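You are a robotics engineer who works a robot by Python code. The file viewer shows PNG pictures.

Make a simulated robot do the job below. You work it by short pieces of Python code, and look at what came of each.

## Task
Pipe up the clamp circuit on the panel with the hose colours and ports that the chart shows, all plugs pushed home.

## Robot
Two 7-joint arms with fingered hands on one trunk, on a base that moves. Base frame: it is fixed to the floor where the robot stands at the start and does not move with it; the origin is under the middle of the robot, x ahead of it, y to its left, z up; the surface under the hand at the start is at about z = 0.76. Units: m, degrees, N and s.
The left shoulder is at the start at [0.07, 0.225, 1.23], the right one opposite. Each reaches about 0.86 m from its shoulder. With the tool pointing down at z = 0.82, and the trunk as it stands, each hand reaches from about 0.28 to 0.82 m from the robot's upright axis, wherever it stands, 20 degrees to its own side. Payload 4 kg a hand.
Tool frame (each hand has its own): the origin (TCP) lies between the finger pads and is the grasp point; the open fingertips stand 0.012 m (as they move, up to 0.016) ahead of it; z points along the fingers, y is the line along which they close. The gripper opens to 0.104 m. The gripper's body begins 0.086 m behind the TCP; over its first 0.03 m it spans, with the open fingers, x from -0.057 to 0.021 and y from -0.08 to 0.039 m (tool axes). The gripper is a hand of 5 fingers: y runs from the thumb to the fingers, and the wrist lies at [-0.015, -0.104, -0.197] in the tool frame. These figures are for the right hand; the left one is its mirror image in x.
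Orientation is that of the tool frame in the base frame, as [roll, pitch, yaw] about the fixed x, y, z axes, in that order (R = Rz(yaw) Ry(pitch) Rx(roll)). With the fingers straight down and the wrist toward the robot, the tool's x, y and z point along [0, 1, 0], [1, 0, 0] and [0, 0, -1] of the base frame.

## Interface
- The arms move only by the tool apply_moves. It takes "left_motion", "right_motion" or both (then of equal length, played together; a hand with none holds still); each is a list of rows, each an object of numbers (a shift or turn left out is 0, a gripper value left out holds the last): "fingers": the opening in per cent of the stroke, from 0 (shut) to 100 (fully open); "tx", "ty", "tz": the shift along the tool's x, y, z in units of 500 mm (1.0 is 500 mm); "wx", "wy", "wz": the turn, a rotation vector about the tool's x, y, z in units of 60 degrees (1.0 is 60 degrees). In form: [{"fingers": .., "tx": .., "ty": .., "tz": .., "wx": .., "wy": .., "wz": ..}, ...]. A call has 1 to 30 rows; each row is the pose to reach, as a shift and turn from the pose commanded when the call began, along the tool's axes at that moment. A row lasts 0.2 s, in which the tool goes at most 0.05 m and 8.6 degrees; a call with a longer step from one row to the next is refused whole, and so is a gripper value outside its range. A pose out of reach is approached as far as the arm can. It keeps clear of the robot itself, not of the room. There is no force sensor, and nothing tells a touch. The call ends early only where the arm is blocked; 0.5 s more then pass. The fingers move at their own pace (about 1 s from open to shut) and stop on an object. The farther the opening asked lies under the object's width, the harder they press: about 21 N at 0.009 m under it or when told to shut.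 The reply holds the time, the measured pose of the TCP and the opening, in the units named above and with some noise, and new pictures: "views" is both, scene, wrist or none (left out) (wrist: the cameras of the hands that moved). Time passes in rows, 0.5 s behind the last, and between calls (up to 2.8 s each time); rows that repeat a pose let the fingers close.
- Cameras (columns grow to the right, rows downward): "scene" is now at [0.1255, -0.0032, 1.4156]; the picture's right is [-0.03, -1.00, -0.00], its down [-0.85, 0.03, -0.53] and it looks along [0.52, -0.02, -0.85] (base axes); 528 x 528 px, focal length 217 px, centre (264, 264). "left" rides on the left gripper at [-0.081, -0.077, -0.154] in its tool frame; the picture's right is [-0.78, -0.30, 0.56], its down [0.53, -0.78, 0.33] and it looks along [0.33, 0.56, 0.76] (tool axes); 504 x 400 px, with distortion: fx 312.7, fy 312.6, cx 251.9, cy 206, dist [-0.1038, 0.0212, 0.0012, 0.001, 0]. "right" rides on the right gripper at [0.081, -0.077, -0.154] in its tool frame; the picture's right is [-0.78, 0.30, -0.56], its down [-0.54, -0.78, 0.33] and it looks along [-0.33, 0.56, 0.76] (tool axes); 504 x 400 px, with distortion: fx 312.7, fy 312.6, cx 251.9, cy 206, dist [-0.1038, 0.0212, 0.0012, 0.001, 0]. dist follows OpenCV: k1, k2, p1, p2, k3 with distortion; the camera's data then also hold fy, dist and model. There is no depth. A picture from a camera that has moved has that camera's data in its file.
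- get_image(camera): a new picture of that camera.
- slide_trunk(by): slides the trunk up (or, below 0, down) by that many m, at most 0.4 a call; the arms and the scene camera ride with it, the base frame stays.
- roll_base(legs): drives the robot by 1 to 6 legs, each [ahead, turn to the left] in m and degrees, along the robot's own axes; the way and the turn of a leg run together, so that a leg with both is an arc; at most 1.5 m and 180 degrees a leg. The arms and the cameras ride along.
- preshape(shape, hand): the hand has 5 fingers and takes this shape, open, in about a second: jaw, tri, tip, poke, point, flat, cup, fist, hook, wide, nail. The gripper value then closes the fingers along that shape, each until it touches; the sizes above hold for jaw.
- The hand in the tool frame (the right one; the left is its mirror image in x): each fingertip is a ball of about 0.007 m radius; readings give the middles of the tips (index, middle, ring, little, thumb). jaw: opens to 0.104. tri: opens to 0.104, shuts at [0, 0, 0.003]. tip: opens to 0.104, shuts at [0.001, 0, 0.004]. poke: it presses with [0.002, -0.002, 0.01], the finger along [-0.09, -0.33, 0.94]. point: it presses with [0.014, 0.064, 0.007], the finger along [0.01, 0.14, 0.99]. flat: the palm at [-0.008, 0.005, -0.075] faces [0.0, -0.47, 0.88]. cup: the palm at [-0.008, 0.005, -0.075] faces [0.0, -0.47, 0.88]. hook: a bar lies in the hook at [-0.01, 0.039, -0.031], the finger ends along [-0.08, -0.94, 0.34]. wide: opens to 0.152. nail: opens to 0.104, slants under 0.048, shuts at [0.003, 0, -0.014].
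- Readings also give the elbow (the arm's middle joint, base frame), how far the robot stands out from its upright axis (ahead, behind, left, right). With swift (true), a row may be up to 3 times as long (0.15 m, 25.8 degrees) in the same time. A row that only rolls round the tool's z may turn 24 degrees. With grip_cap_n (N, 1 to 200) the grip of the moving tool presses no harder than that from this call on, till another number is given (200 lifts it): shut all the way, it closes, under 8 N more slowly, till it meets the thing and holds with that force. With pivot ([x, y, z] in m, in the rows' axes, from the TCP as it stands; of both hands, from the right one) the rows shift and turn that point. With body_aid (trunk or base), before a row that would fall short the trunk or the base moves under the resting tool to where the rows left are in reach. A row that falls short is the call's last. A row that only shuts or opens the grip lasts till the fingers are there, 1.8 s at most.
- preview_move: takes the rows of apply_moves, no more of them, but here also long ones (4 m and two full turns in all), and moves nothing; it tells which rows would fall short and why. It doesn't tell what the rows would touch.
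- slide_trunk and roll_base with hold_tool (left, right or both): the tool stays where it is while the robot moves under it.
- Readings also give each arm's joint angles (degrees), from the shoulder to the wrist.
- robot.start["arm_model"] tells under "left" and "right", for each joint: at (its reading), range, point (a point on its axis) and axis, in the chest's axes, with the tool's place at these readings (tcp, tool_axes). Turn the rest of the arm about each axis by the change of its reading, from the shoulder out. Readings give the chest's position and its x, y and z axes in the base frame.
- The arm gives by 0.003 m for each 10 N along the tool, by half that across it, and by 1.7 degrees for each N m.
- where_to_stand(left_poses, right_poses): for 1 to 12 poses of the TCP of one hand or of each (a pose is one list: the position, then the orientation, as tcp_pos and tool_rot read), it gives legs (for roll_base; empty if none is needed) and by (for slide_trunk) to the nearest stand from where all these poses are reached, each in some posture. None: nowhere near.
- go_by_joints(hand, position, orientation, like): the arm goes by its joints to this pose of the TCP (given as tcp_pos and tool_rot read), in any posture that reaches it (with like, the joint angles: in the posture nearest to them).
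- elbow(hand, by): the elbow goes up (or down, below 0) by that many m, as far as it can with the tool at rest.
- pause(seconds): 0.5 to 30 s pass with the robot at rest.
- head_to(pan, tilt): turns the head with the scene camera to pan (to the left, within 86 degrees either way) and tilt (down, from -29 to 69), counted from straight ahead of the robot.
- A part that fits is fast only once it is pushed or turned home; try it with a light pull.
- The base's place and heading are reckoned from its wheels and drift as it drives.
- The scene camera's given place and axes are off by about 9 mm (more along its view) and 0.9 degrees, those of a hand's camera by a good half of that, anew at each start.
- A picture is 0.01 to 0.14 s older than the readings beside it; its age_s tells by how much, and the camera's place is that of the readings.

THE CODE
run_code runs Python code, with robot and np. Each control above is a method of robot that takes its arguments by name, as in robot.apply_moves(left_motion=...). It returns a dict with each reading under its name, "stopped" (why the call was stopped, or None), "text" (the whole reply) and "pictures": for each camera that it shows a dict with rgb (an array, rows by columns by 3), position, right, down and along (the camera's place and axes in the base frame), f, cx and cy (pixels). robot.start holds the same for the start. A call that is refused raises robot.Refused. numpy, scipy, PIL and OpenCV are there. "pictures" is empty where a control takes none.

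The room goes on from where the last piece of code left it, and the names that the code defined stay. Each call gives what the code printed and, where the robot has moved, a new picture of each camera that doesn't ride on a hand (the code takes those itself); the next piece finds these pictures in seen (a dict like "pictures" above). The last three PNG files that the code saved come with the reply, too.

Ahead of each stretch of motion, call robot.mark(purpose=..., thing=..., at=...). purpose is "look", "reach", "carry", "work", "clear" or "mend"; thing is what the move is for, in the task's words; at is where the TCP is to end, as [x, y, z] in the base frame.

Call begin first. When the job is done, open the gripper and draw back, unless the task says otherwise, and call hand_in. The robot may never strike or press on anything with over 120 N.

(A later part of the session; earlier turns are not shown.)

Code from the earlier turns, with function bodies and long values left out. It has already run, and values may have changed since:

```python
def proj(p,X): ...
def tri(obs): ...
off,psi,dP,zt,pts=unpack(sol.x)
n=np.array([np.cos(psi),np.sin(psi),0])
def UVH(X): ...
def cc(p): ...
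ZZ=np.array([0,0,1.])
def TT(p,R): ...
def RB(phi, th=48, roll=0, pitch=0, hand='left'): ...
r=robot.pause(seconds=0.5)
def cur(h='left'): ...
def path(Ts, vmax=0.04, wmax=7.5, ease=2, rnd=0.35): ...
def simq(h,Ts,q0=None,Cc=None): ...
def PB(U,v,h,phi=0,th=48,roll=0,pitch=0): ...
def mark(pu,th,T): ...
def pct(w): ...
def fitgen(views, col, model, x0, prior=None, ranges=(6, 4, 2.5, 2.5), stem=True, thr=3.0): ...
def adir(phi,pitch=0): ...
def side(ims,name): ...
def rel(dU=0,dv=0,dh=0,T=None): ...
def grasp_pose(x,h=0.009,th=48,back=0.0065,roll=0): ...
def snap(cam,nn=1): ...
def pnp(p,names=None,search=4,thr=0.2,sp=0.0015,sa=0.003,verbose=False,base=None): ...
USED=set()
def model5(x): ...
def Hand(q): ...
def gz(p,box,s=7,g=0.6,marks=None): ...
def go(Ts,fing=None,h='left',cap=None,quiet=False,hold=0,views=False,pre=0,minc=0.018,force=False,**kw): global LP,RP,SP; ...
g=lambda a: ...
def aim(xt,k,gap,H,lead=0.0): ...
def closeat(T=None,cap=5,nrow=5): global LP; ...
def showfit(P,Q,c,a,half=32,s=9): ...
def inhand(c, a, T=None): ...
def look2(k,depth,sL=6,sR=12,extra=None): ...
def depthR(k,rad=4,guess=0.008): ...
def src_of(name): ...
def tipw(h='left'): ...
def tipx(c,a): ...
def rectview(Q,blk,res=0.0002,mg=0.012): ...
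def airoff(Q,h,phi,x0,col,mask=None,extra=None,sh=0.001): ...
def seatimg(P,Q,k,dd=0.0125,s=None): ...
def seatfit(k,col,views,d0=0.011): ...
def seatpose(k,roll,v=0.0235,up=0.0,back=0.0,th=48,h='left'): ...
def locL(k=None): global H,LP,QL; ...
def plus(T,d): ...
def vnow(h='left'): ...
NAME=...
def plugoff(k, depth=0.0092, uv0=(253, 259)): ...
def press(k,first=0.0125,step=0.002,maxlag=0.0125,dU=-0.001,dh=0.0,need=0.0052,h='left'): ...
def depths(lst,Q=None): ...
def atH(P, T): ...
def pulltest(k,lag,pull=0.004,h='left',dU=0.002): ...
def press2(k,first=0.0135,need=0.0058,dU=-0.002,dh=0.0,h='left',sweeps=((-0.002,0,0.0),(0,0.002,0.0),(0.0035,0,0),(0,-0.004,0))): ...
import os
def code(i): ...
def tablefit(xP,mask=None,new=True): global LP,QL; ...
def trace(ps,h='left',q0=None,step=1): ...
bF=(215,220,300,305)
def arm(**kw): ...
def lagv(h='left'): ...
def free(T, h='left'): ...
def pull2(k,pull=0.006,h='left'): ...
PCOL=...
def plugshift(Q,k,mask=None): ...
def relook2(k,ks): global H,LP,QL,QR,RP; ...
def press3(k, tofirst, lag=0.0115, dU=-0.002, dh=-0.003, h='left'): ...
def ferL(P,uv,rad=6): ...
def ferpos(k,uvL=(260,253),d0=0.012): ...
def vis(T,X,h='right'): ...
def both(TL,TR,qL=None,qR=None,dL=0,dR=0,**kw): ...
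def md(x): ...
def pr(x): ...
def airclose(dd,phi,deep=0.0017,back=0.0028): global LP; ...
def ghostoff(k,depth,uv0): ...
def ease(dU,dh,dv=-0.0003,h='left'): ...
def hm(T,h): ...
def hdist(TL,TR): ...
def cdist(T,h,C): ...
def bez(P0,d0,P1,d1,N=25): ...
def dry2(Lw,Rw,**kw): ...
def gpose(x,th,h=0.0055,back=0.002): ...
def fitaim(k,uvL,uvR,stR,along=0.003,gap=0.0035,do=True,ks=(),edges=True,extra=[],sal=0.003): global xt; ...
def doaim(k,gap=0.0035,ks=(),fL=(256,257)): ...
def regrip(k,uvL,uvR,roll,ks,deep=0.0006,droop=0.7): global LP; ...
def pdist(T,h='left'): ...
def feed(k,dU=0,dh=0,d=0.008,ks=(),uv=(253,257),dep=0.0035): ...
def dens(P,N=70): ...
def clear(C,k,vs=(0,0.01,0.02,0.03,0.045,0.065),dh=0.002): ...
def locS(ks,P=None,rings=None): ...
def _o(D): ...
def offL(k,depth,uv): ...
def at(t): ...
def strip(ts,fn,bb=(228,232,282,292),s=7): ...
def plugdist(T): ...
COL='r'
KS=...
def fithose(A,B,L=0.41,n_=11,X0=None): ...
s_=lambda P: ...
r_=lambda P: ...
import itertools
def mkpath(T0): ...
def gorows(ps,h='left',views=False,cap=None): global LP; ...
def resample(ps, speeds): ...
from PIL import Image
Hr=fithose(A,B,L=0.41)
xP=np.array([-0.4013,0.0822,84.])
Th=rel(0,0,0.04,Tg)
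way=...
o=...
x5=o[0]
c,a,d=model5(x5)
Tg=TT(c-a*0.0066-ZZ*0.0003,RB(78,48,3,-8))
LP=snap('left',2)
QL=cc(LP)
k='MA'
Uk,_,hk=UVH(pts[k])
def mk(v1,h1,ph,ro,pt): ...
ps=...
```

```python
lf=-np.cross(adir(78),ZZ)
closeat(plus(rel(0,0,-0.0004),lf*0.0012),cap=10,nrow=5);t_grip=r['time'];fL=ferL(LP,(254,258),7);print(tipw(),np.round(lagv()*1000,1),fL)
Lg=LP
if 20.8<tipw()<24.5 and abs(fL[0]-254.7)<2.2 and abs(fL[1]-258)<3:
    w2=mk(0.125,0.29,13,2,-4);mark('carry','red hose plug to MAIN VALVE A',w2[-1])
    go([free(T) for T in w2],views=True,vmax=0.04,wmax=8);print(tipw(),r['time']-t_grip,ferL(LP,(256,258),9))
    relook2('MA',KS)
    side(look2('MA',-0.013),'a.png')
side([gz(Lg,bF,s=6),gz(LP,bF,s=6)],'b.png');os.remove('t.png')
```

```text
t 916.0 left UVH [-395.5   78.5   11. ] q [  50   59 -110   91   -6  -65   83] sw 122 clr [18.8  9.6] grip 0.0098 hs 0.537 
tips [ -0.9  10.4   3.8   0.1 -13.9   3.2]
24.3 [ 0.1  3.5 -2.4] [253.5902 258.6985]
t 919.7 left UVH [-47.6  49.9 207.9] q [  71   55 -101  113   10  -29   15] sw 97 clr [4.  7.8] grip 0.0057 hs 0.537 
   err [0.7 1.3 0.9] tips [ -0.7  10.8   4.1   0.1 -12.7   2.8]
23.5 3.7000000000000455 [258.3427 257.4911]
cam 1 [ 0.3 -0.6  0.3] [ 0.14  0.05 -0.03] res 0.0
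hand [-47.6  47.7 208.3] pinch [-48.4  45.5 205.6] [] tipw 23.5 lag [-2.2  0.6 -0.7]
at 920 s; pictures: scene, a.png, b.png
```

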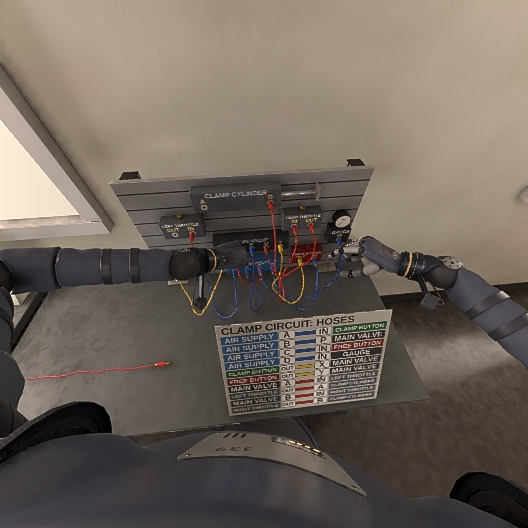

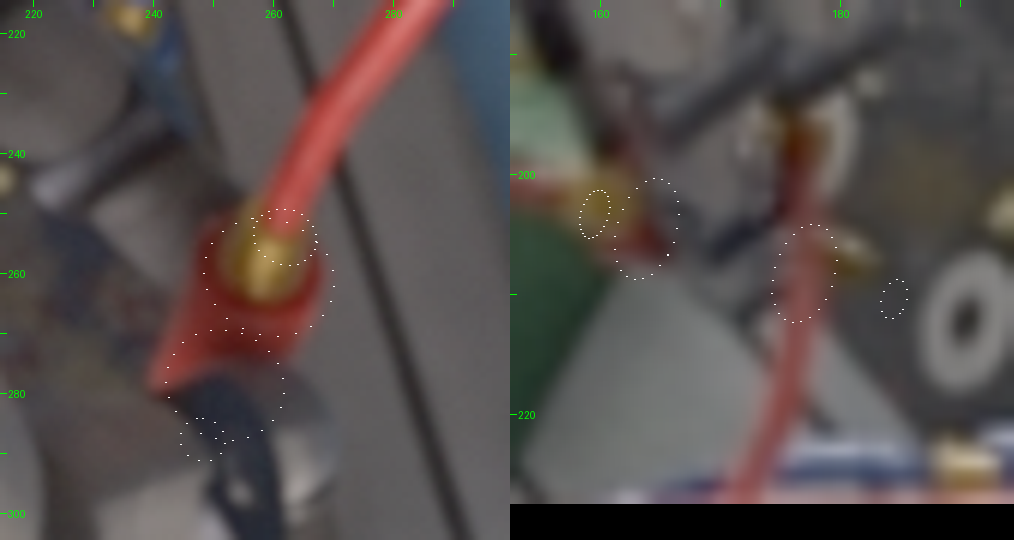

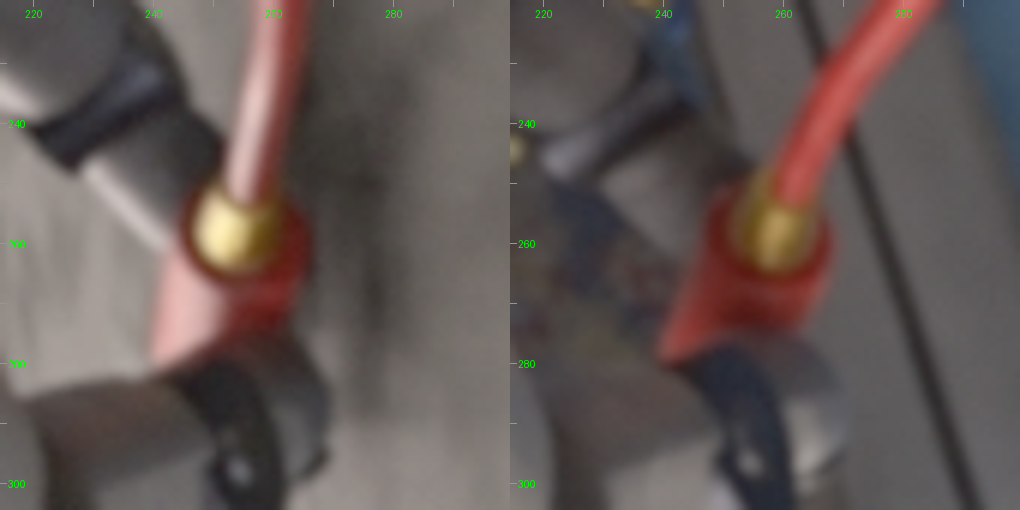

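```python
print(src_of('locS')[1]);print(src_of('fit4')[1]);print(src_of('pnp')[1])
RP=snap('right',6);LP=snap('left',3);QR=pnp(RP,names=['CA','MA']);print(r['time'])
gz(RP,(150,188,200,222),s=22).save('a.png');Image.fromarray(g(LP['rgb'])).resize((1260,1000),Image.LANCZOS).save('b.png');os.remove('t.png')
```

```text
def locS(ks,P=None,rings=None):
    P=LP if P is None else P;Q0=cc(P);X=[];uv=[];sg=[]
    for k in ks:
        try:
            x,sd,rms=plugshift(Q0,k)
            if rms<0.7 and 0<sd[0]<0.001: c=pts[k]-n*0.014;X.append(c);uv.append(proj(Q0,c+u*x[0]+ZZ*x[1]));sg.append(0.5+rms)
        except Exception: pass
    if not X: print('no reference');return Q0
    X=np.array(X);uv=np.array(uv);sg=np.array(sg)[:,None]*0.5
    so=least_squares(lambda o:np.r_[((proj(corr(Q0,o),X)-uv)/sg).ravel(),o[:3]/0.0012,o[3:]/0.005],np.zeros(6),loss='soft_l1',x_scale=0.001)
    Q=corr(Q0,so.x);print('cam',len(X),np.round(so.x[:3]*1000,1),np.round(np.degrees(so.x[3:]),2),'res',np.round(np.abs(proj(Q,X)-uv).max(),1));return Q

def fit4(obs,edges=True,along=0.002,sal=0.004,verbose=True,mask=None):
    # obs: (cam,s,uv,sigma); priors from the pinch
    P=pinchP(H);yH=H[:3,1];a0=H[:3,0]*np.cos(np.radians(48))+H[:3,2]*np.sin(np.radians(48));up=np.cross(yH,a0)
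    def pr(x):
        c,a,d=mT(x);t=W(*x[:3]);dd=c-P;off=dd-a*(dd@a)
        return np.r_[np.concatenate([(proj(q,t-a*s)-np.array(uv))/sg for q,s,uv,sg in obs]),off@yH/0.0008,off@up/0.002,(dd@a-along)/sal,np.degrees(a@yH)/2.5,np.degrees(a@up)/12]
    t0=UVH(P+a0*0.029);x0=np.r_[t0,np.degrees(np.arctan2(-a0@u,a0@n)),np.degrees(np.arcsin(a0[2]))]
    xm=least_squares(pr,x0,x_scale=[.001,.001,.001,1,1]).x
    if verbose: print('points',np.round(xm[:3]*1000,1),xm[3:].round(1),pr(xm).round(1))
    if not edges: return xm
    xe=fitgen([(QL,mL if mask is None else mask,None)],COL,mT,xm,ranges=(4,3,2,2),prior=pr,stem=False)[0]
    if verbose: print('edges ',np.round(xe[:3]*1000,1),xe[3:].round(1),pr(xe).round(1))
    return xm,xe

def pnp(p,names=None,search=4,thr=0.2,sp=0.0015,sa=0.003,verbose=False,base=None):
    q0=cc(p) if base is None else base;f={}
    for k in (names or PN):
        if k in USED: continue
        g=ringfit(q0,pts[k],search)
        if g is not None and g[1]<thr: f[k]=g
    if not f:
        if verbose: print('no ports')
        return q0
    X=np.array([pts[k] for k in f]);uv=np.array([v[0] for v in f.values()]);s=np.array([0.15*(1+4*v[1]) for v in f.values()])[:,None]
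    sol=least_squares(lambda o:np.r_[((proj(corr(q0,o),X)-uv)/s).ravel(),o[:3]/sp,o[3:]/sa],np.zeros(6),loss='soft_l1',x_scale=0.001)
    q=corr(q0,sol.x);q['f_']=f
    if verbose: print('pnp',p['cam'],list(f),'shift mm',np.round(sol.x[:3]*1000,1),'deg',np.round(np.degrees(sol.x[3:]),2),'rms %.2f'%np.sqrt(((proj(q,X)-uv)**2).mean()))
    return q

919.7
at 920 s; pictures: a.png, b.png
```

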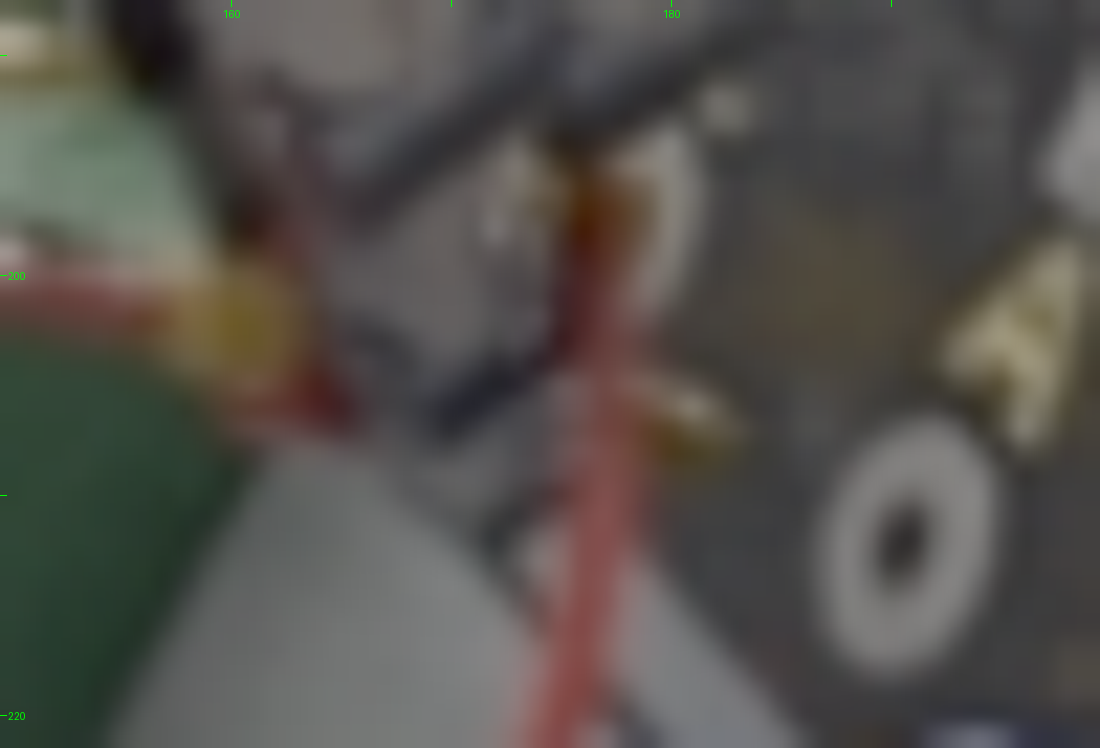

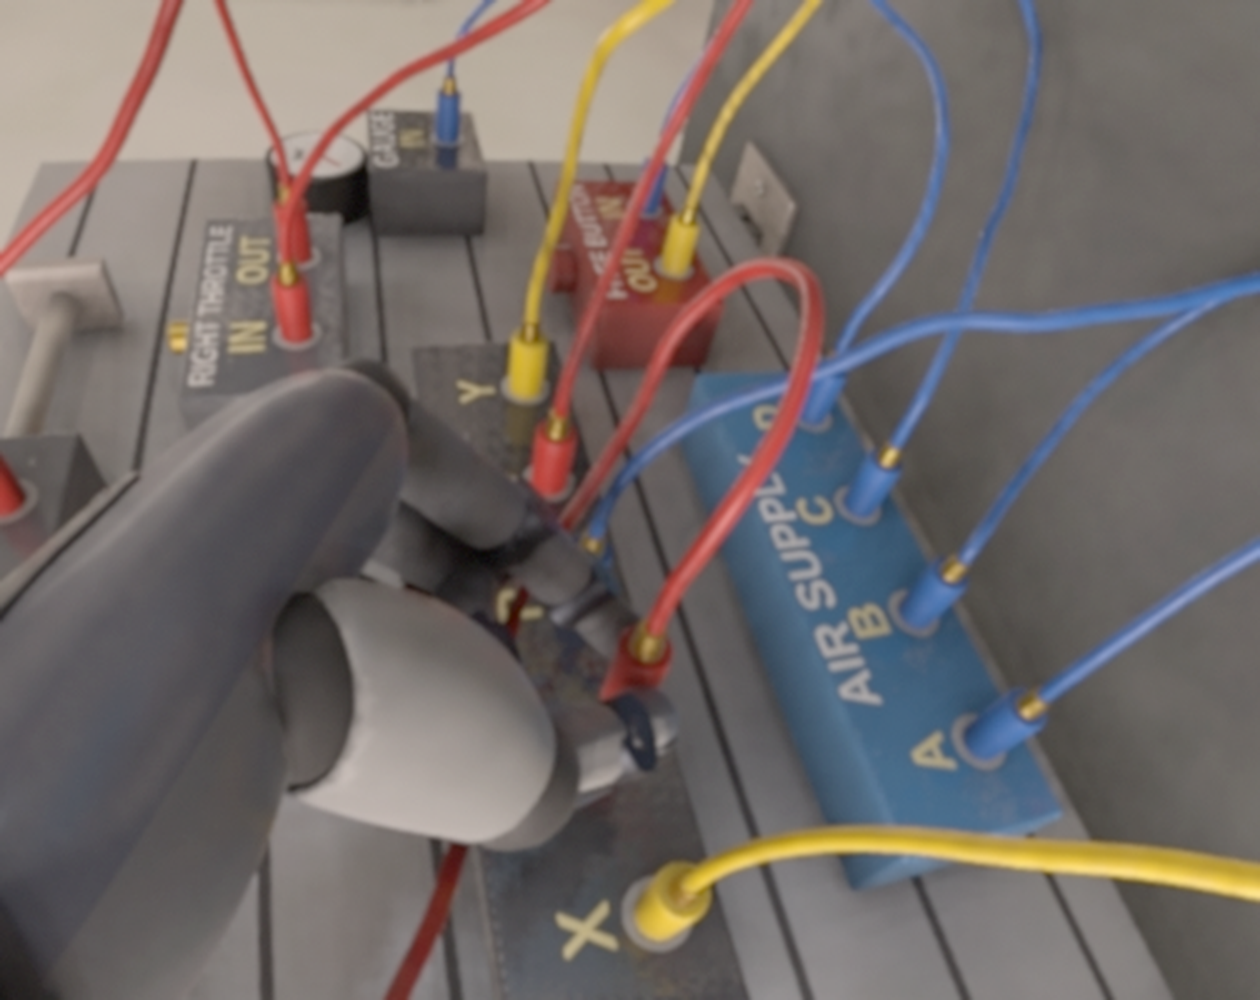

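```python
SP=snap('scene',8);QS=cc(SP)
gz(RP,(80,110,260,300),s=6).save('a.png');gz(SP,(170,205,300,325),s=9).save('b.png');gz(LP,(150,80,350,400),s=3).save('c.png');os.remove('t.png')
```

```text
at 920 s; pictures: a.png, b.png, c.png
```

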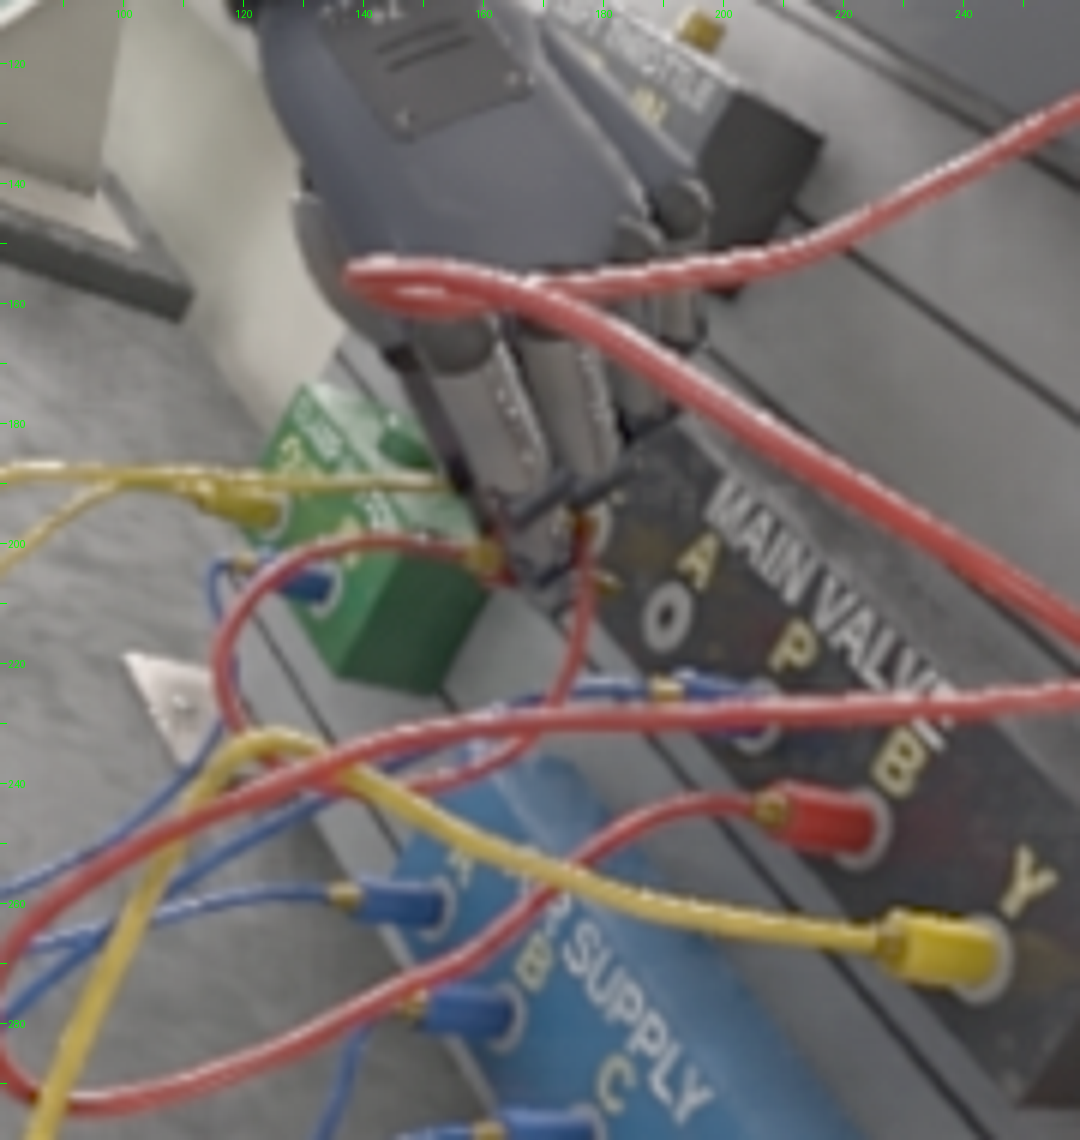

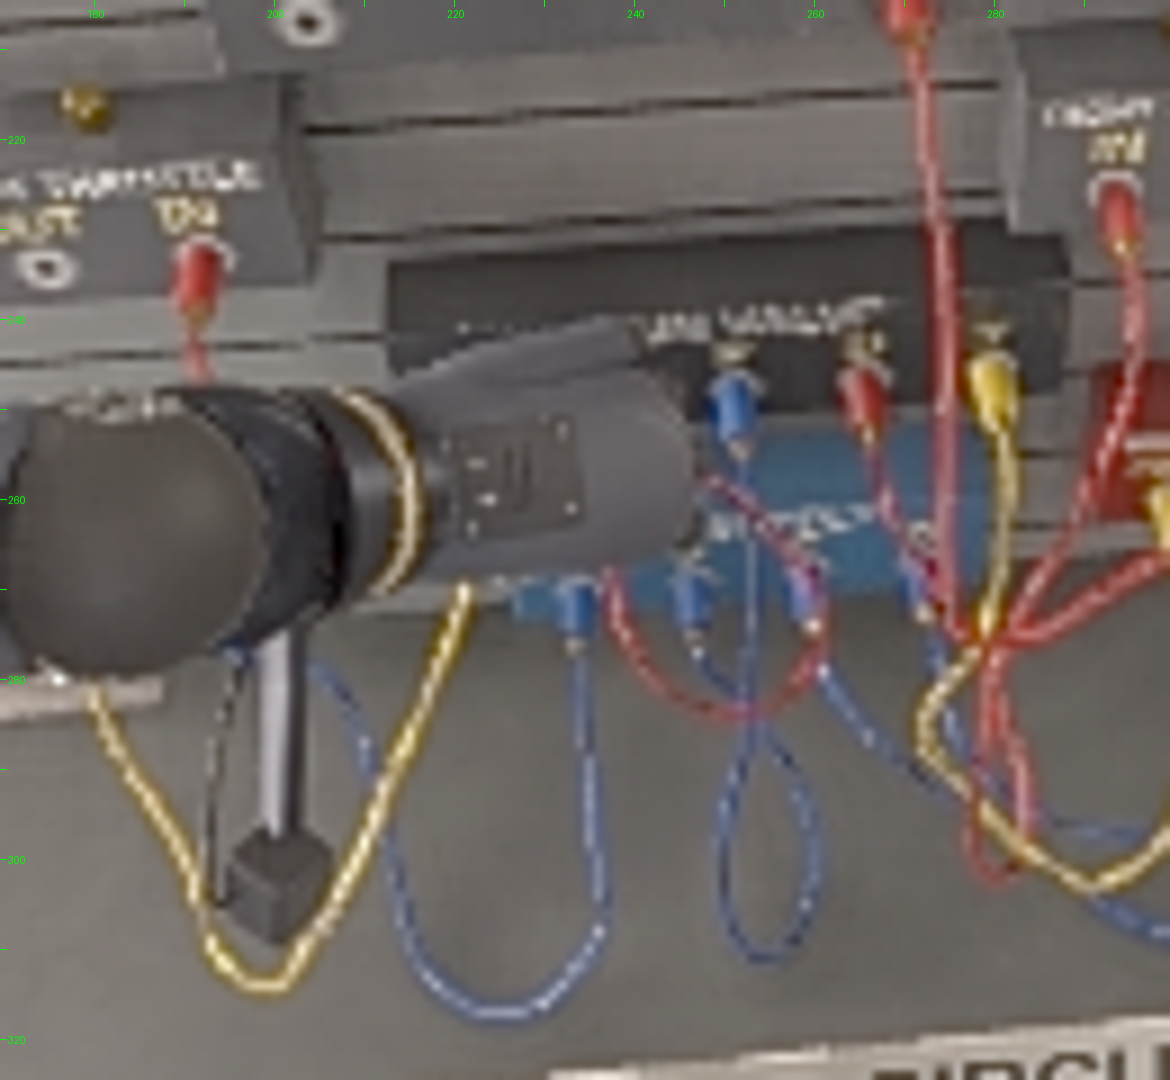

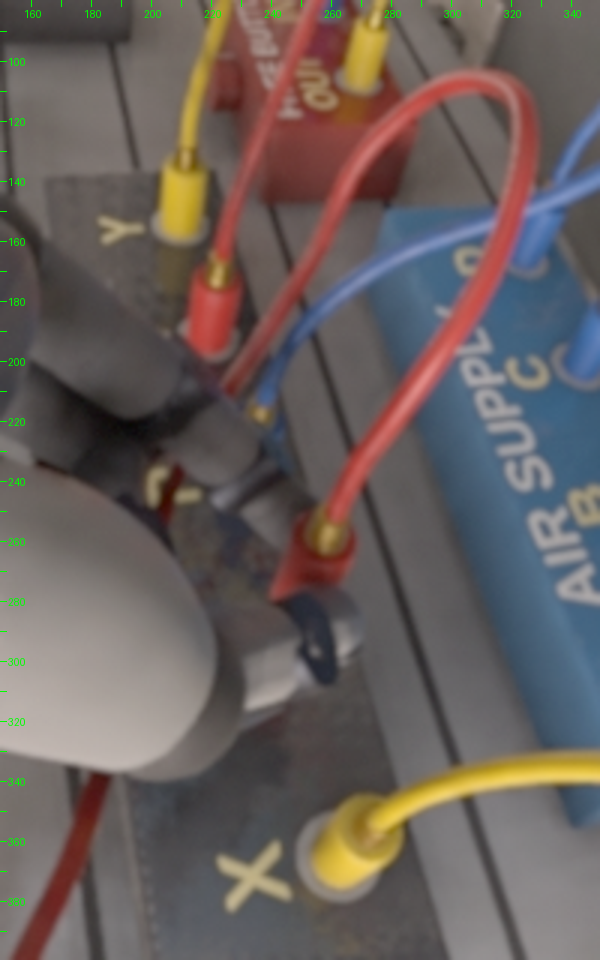

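```python
QL=locS(['MX','MB','MY','SA','SB','RI','SC']);H=Hand(QL);print(np.round(UVH(H[:3,3])*1000,1))
Lp=dens(np.array([(305,104),(285,113),(266,137),(250,172),(236,195),(225,210),(206,245),(182,338),(158,400)]),400)
for uv in [(150,239.5),(165,234),(172,227),(175.5,218),(177,207),(177,196)]:
    e=[tri([(QL,p),(QR,uv)]) for p in Lp];er=[np.linalg.norm(proj(QL,x[0])-p)+np.linalg.norm(proj(QR,x[0])-uv) for x,p in zip(e,Lp)];j=int(np.argmin(er));print(uv,Lp[j].round(),np.round(UVH(e[j][0])*1000),round(er[j],1))
fitaim('MA',(258.3,257.5),(160.2,202.3),(180.2,206.8),along=0.004,do=False,ks=KS)
```

```text
cam 7 [ 0.3 -0.6  0.1] [0.24 0.09 0.04] res 0.4
[-47.4  48.  208.2]
(150, 239.5) [276. 124.] [ 22.  95. 179.] 0.2
(165, 234) [259. 153.] [ 17.  75. 189.] 0.2
(172, 227) [247. 176.] [  8.  63. 196.] 0.1
(175.5, 218) [236. 195.] [ -2.  58. 206.] 0.1
(177, 207) [222. 215.] [-15.  55. 217.] 0.0
(177, 196) [210. 238.] [-29.  53. 227.] 0.0
points [-49.5  15.7 205.4] [0.4 2. ] [ 0.1 -0.7  0.1 -0.6  0.6  0.3 -1.4 -0.5 -0.3 -0.1  0.5]
edges  [-50.3  15.5 204.8] [1.5 1.9] [ 1.1 -0.8  0.   0.  -0.1  0.7 -1.7 -0.8 -0.3 -0.5  0.5]
inhand [ 3.2 -1.2 -1.3] port [-48.2   0.  201.7]
at 920 s; pictures: b.png
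```

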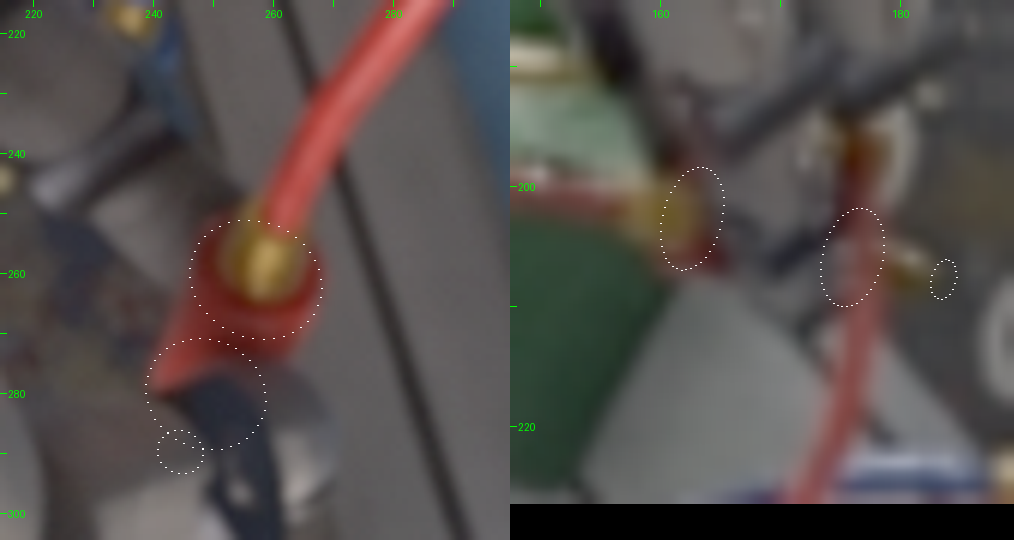

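```python
xt=np.array([-0.0497,0.0156,0.2049,0.3,1.8])
go([aim(xt,'MA',0.0025,H)],views=True,vmax=0.008,wmax=3,minc=0.012)
KS=['MX','MB','MY','SA','SB','RI','SC']
relook2('MA',KS);side(look2('MA',-0.0025),'a.png');print(r['time']-t_grip)
ghostoff('MA',-0.0025,(258,259));print(proj(QR,pts['MA']-n*0.046),proj(QR,pts['MA']-n*0.009))
gz(RP,(155,190,205,224),s=22).save('b.png');os.remove('t.png')
```

```text
t 920.8 left UVH [-48.1  37.  206. ] q [  74   53 -104  110   16  -26   13] sw 99 clr [5.3 6.2] grip 0.0038 hs 0.537 
   err [-1.8  0.3  0.3] tips [ -0.7  10.8   4.1   0.1 -12.7   2.8]
cam 7 [ 1.1 -1.3  0.6] [ 0.32  0.09 -0.  ] res 0.6
hand [-45.9  36.  206.2] pinch [-46.7  33.9 203.4] [] tipw 23.5 lag [-0.4  0.4 -1. ]
4.7999999999999545
ferrule off dU 0.5 dh -0.2 at depth -2.5 [258.8 258.1]
[167.3934 205.7112] [186.5124 211.1386]
at 921 s; pictures: scene, a.png, b.png
```

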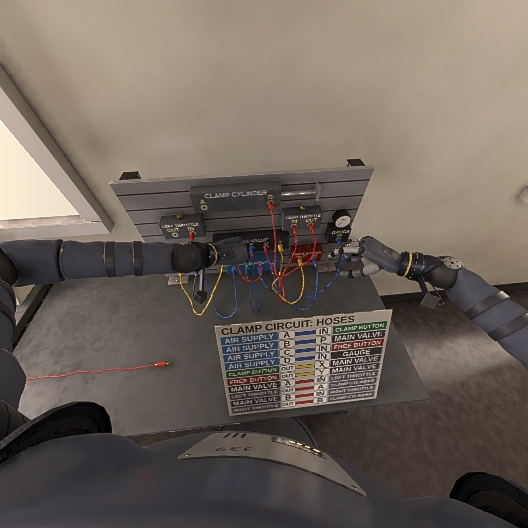

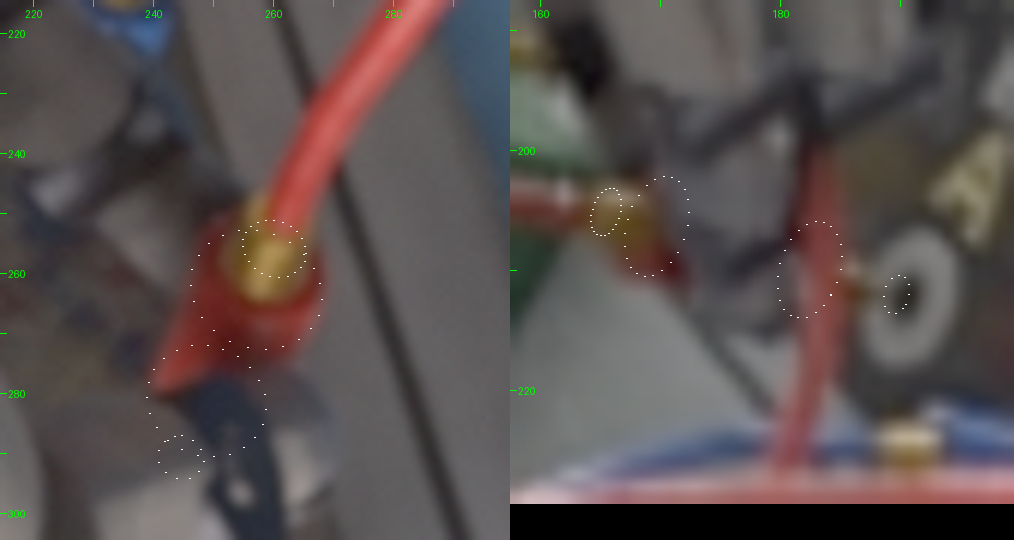

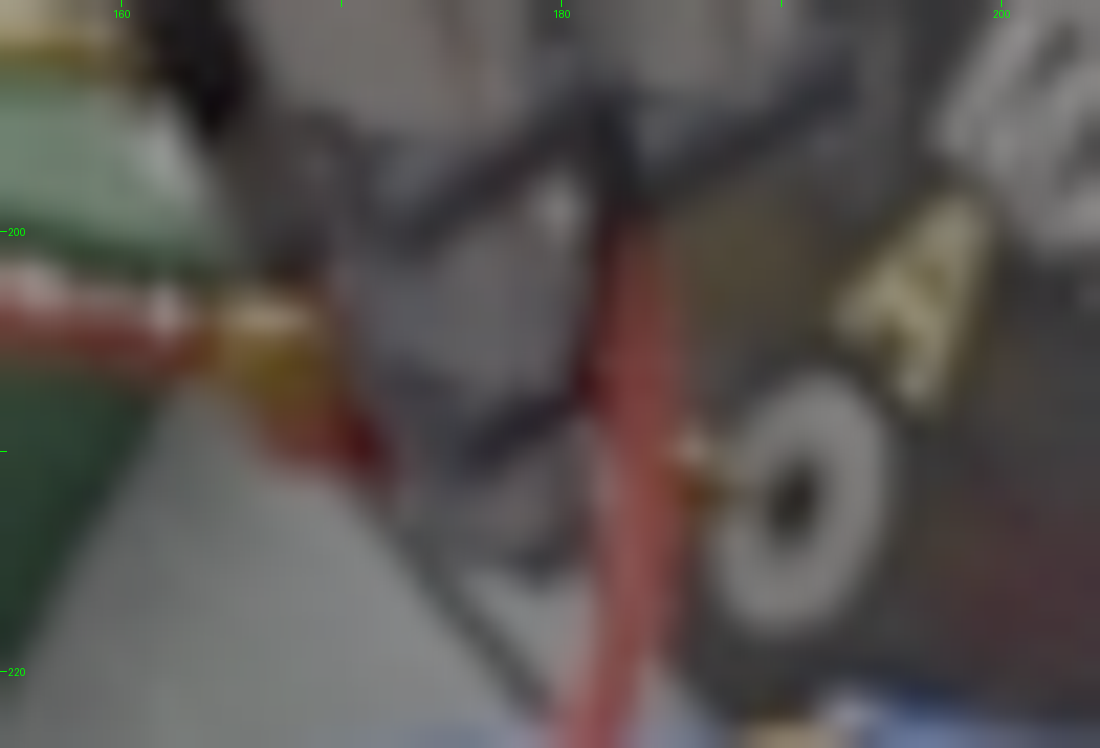

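```python
LP=snap('left',4);RP=snap('right',6);QR=pnp(RP,names=['CA','MA'],verbose=True);QL=locS(KS);H=Hand(QL);print(np.round(UVH(H[:3,3])*1000,1),r['time'])
for k_ in KS:
    try: print(k_,np.round(plugshift(QL,k_)[0]*1000,1))
    except Exception as e: print(k_,e)
ghostoff('MA',-0.0025,(258,259))
fitaim('MA',(258.8,258.1),(166.8,205.9),(186.3,211.1),along=0.004,do=False,ks=KS)
```

```text
pnp right ['CA', 'MA'] shift mm [0.6 0.  0.3] deg [-0.02  0.08  0.01] rms 0.01
cam 7 [ 1.  -1.2  0.6] [ 0.35  0.1  -0.01] res 0.5
[-45.9  35.9 206.2] 920.8
MX [   0.2   -0.  -509.5 -812.3]
MB [  -0.5    0.2 -574.7  207.8]
MY [  -0.2    0.3 -680.9  -71.7]
SA [  -0.1    0.3 -363.6 -861.8]
SB [  -0.3   -0.2 -637.1 -883.1]
RI [  -0.1   -0.  -391.2  921.8]
SC [   0.1   -0.3 -521.7 -573.8]
ferrule off dU 0.5 dh -0.2 at depth -2.5 [258.8 258.1]
points [-47.1   3.4 202.2] [-1.   0.5] [-0.  -0.6  0.3 -0.3  0.4  0.2 -1.3 -0.7 -0.2  0.3  0.5]
edges  [-48.3   3.  201.2] [ 0.7 -0.2] [ 0.8 -0.5  0.4  0.2 -0.7  0.7 -1.7 -1.  -0.1 -0.4  0.5]
inhand [ 3.6 -1.1 -1.7] port [-48.2   0.  201.7]
at 921 s; pictures: b.png
```

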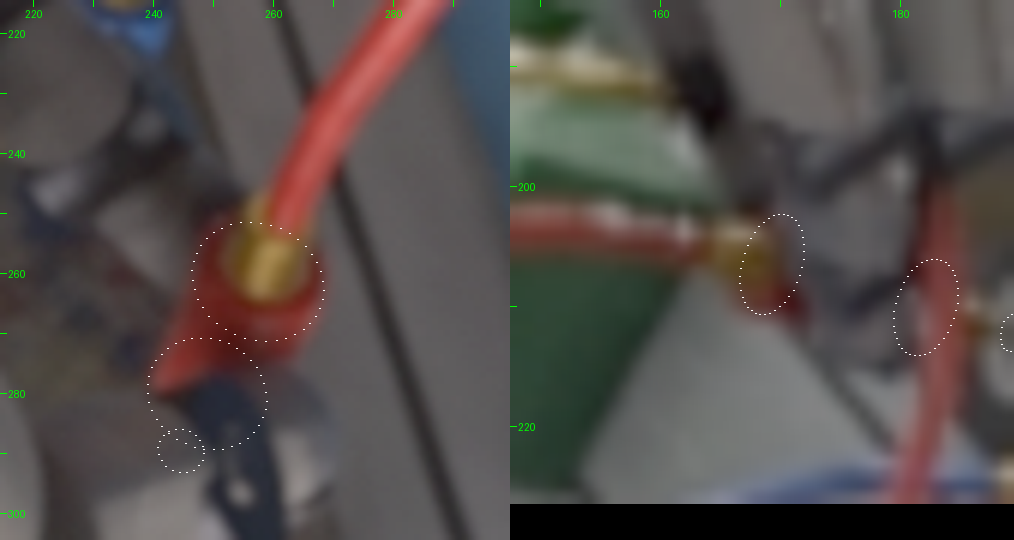

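```python
mark('work','push the plug into '+NAME['MA'],rel(0,-0.017,0))
v0=vnow('left');go([rel(-0.0008,-0.008,-0.0002)],views=True,vmax=0.005,ease=1,minc=0.012);fL=ferL(LP,(259,258),8);adv=v0-vnow('left');print(fL,tipw(),adv)
if tipw()>20.5 and fL[0]<263 and fL[1]>254 and adv>0.005:
    press3('MA',0.0093+0.003-adv,lag=0.0115,dU=-0.003,dh=-0.001)
relook2('MA',KS);ghostoff('MA',0.0128,(259,257));print(pdist(cur()));side(look2('MA',0.0128),'a.png')
```

```text
t 921.8 left UVH [-47.6  28.2 205.3] q [  75   53 -104  108   17  -25   12] sw 99 clr [5.8 5.5] grip 0.0038 hs 0.537 
   err [ 1.3 -0.7 -0.5] tips [ -0.7  10.8   4.1   0.1 -12.7   2.8]
[260.0687 258.1411] 23.5 0.008718711287563408
adv 9.5 lag [-3.5 -6.5 -3.6] at [-48.9  18.7 207.2] tips [ -1.9   8.8   3.8   0.1 -11.5   2.9]
cam 7 [ 0.3 -1.1  1.1] [0.2  0.07 0.2 ] res 0.4
hand [-47.   19.5 207.1] pinch [-48.2  17.9 203.9] [] tipw 20.3 lag [-3.5 -6.5 -3.6]
ferrule off dU -0.0 dh -1.4 at depth 12.8 [262.6 255.7]
('M', 10)
at 923 s; pictures: scene, a.png
```

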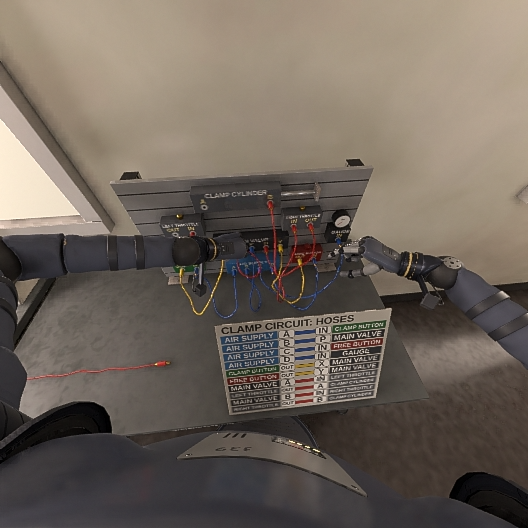

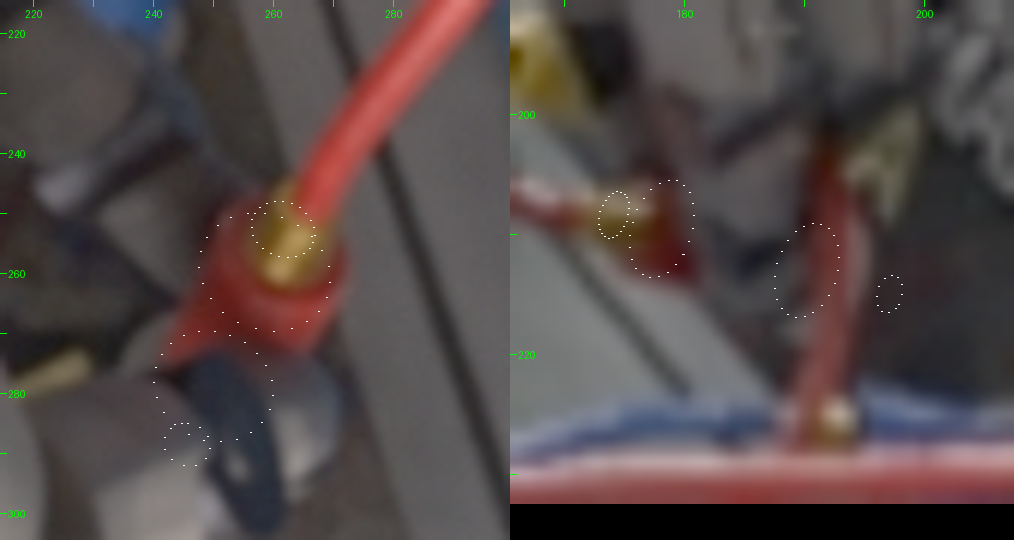

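```python
print(depthR('MA',rad=3,guess=0.013))
pull2('MA',0.006);relook2('MA',KS);print(depthR('MA',rad=3,guess=0.013));ghostoff('MA',0.0128,(260,257));side(look2('MA',0.0128),'a.png')
gz(RP,(120,150,230,260),s=9).save('b.png');Image.fromarray(g(LP['rgb'])).resize((1260,1000),Image.LANCZOS).save('c.png');os.remove('t.png')
```

```text
(array([175.3, 209.4]), (np.float64(11.9), np.float64(0.62)))
came back 4.3 lag [-1.2  1.7 -1.6] tips [ -2.4  10.9   5.4   0.4 -12.4   2.6]
cam 7 [ 0.5 -0.4  0.1] [ 0.11  0.1  -0.01] res 0.4
hand [-47.5  21.4 208.4] pinch [-48.   19.5 204.7] [] tipw 23.3 lag [-1.2  1.7 -1.6]
(array([174.4, 206.8]), (np.float64(11.3), np.float64(0.54)))
ferrule off dU -0.5 dh 0.1 at depth 12.8 [261.4 257.6]
at 925 s; pictures: scene, a.png, b.png, c.png
```

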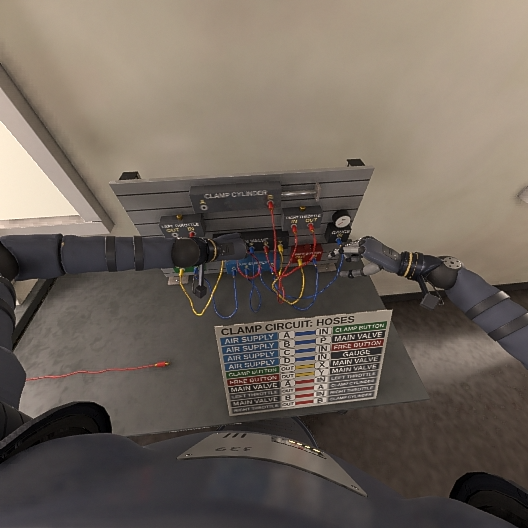

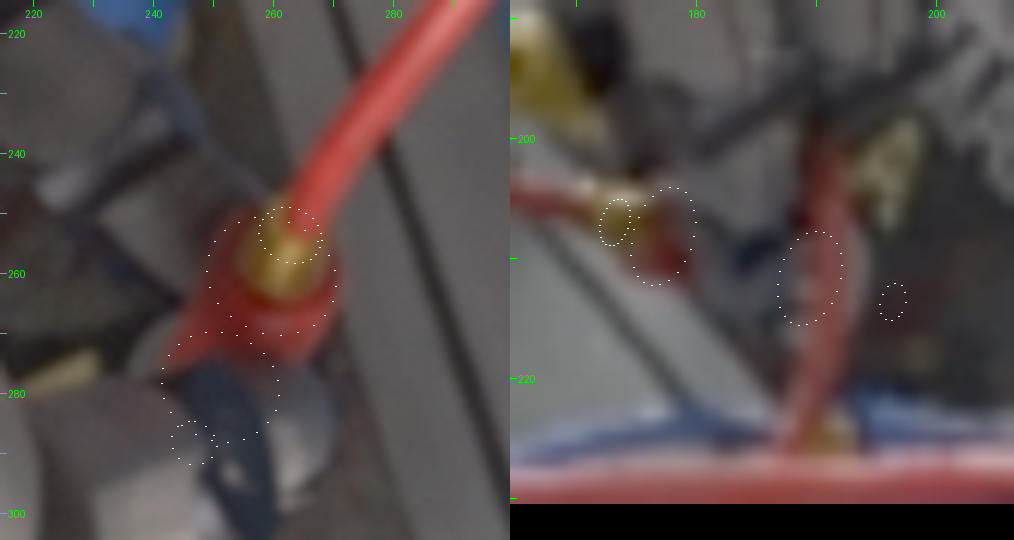

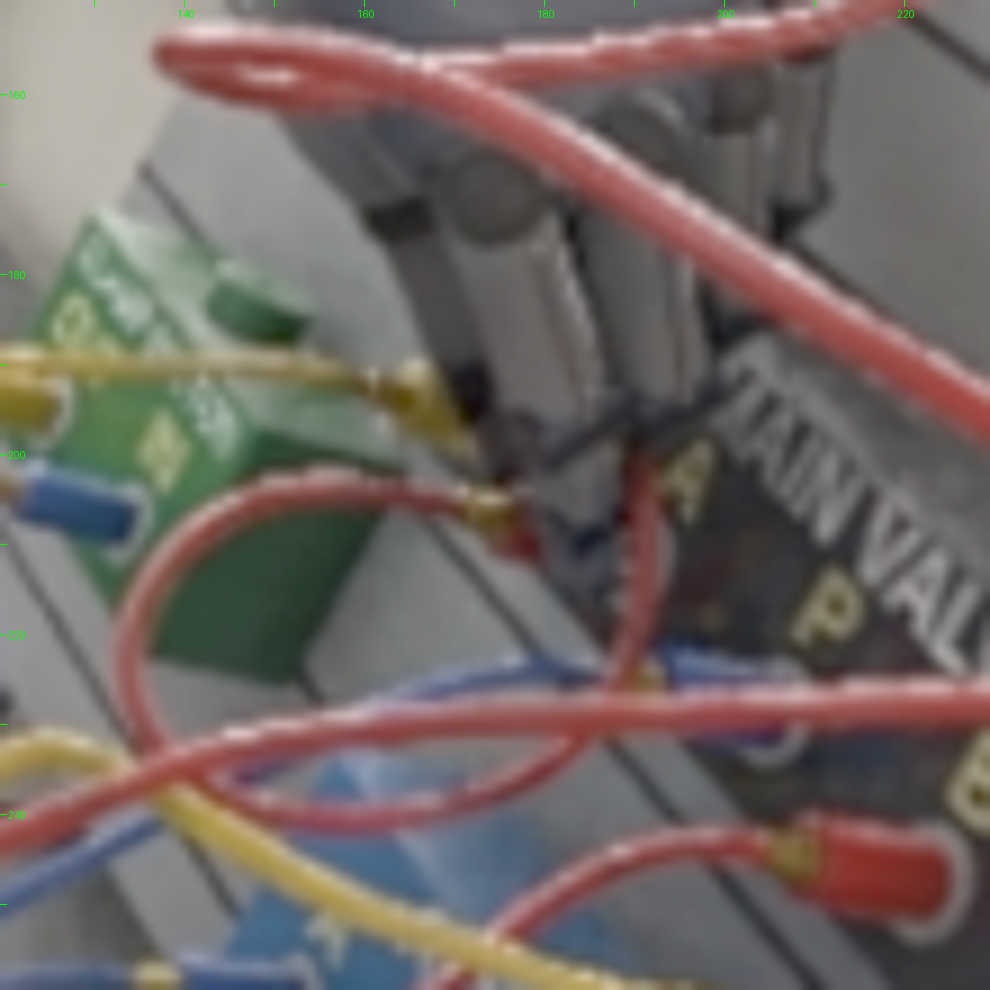

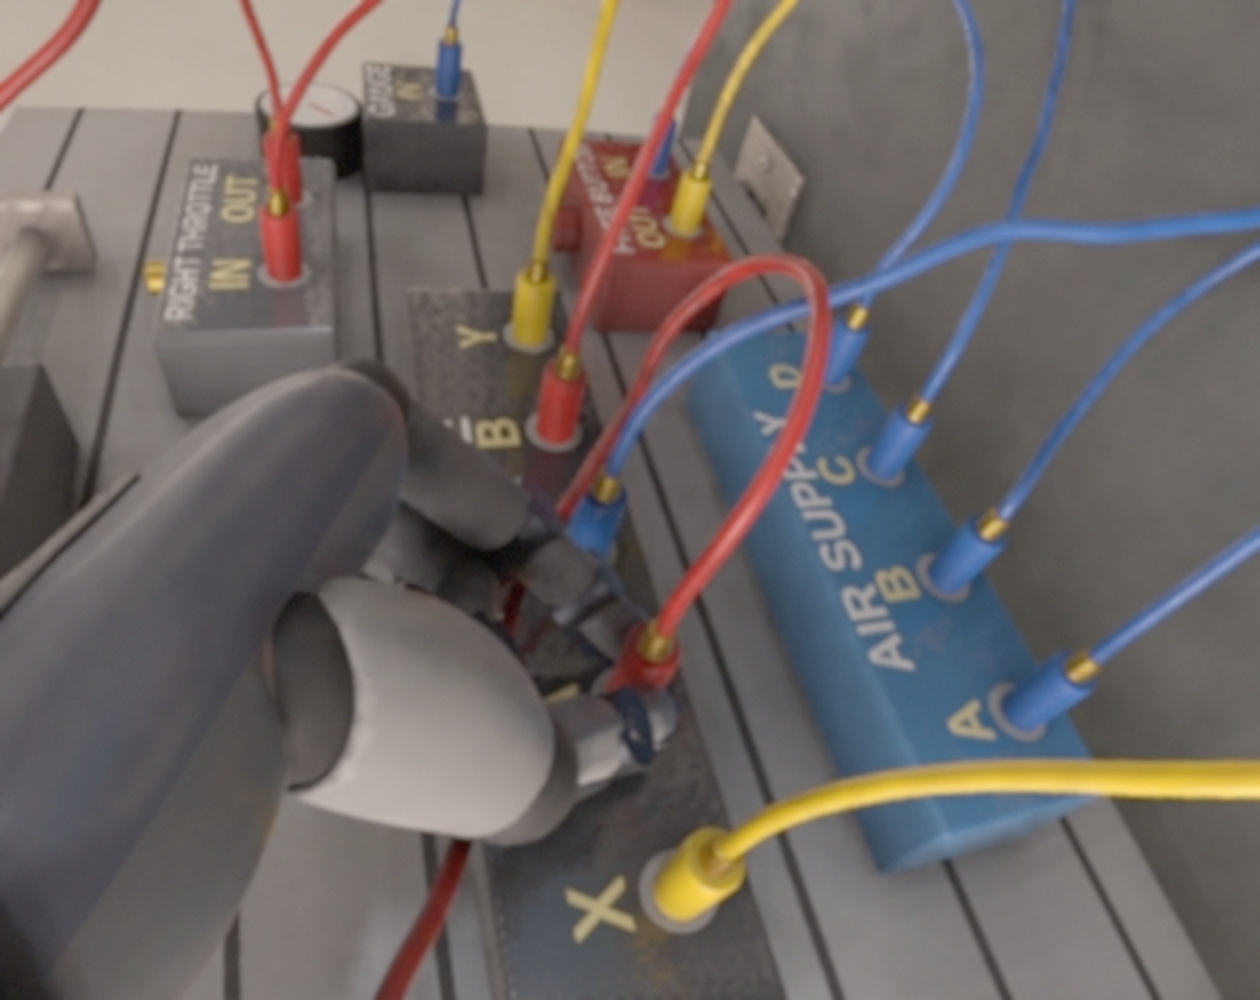

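```python
T1=rel(-0.001,0.012,0.028);T2=rel(-0.012,0.045,0.07)
mark('clear','let go of the plug in MAIN VALVE A',T2)
go([free(T1),free(T2)],fing=pct(0.021),pre=2,views=True,cap=5,vmax=0.025,wmax=8)
USED.add('MA');PCOL['MA']='r'
LP=snap('left',4);RP=snap('right',6);QR=pnp(RP,names=['CA','LO']);QL=locS(KS)
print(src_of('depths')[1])
gz(RP,(110,130,260,270),s=7).save('b.png');Image.fromarray(g(LP['rgb'])).resize((1260,1000),Image.LANCZOS).save('c.png');os.remove('t.png')
```

```text
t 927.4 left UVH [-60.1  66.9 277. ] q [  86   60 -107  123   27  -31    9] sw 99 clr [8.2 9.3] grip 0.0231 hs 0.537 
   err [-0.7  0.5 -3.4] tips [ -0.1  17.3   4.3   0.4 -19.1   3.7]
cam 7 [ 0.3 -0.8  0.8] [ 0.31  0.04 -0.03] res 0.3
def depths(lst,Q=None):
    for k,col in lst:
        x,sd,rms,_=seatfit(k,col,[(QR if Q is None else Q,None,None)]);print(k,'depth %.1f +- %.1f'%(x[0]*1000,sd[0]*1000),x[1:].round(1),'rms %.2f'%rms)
at 927 s; pictures: scene, b.png, c.png
```

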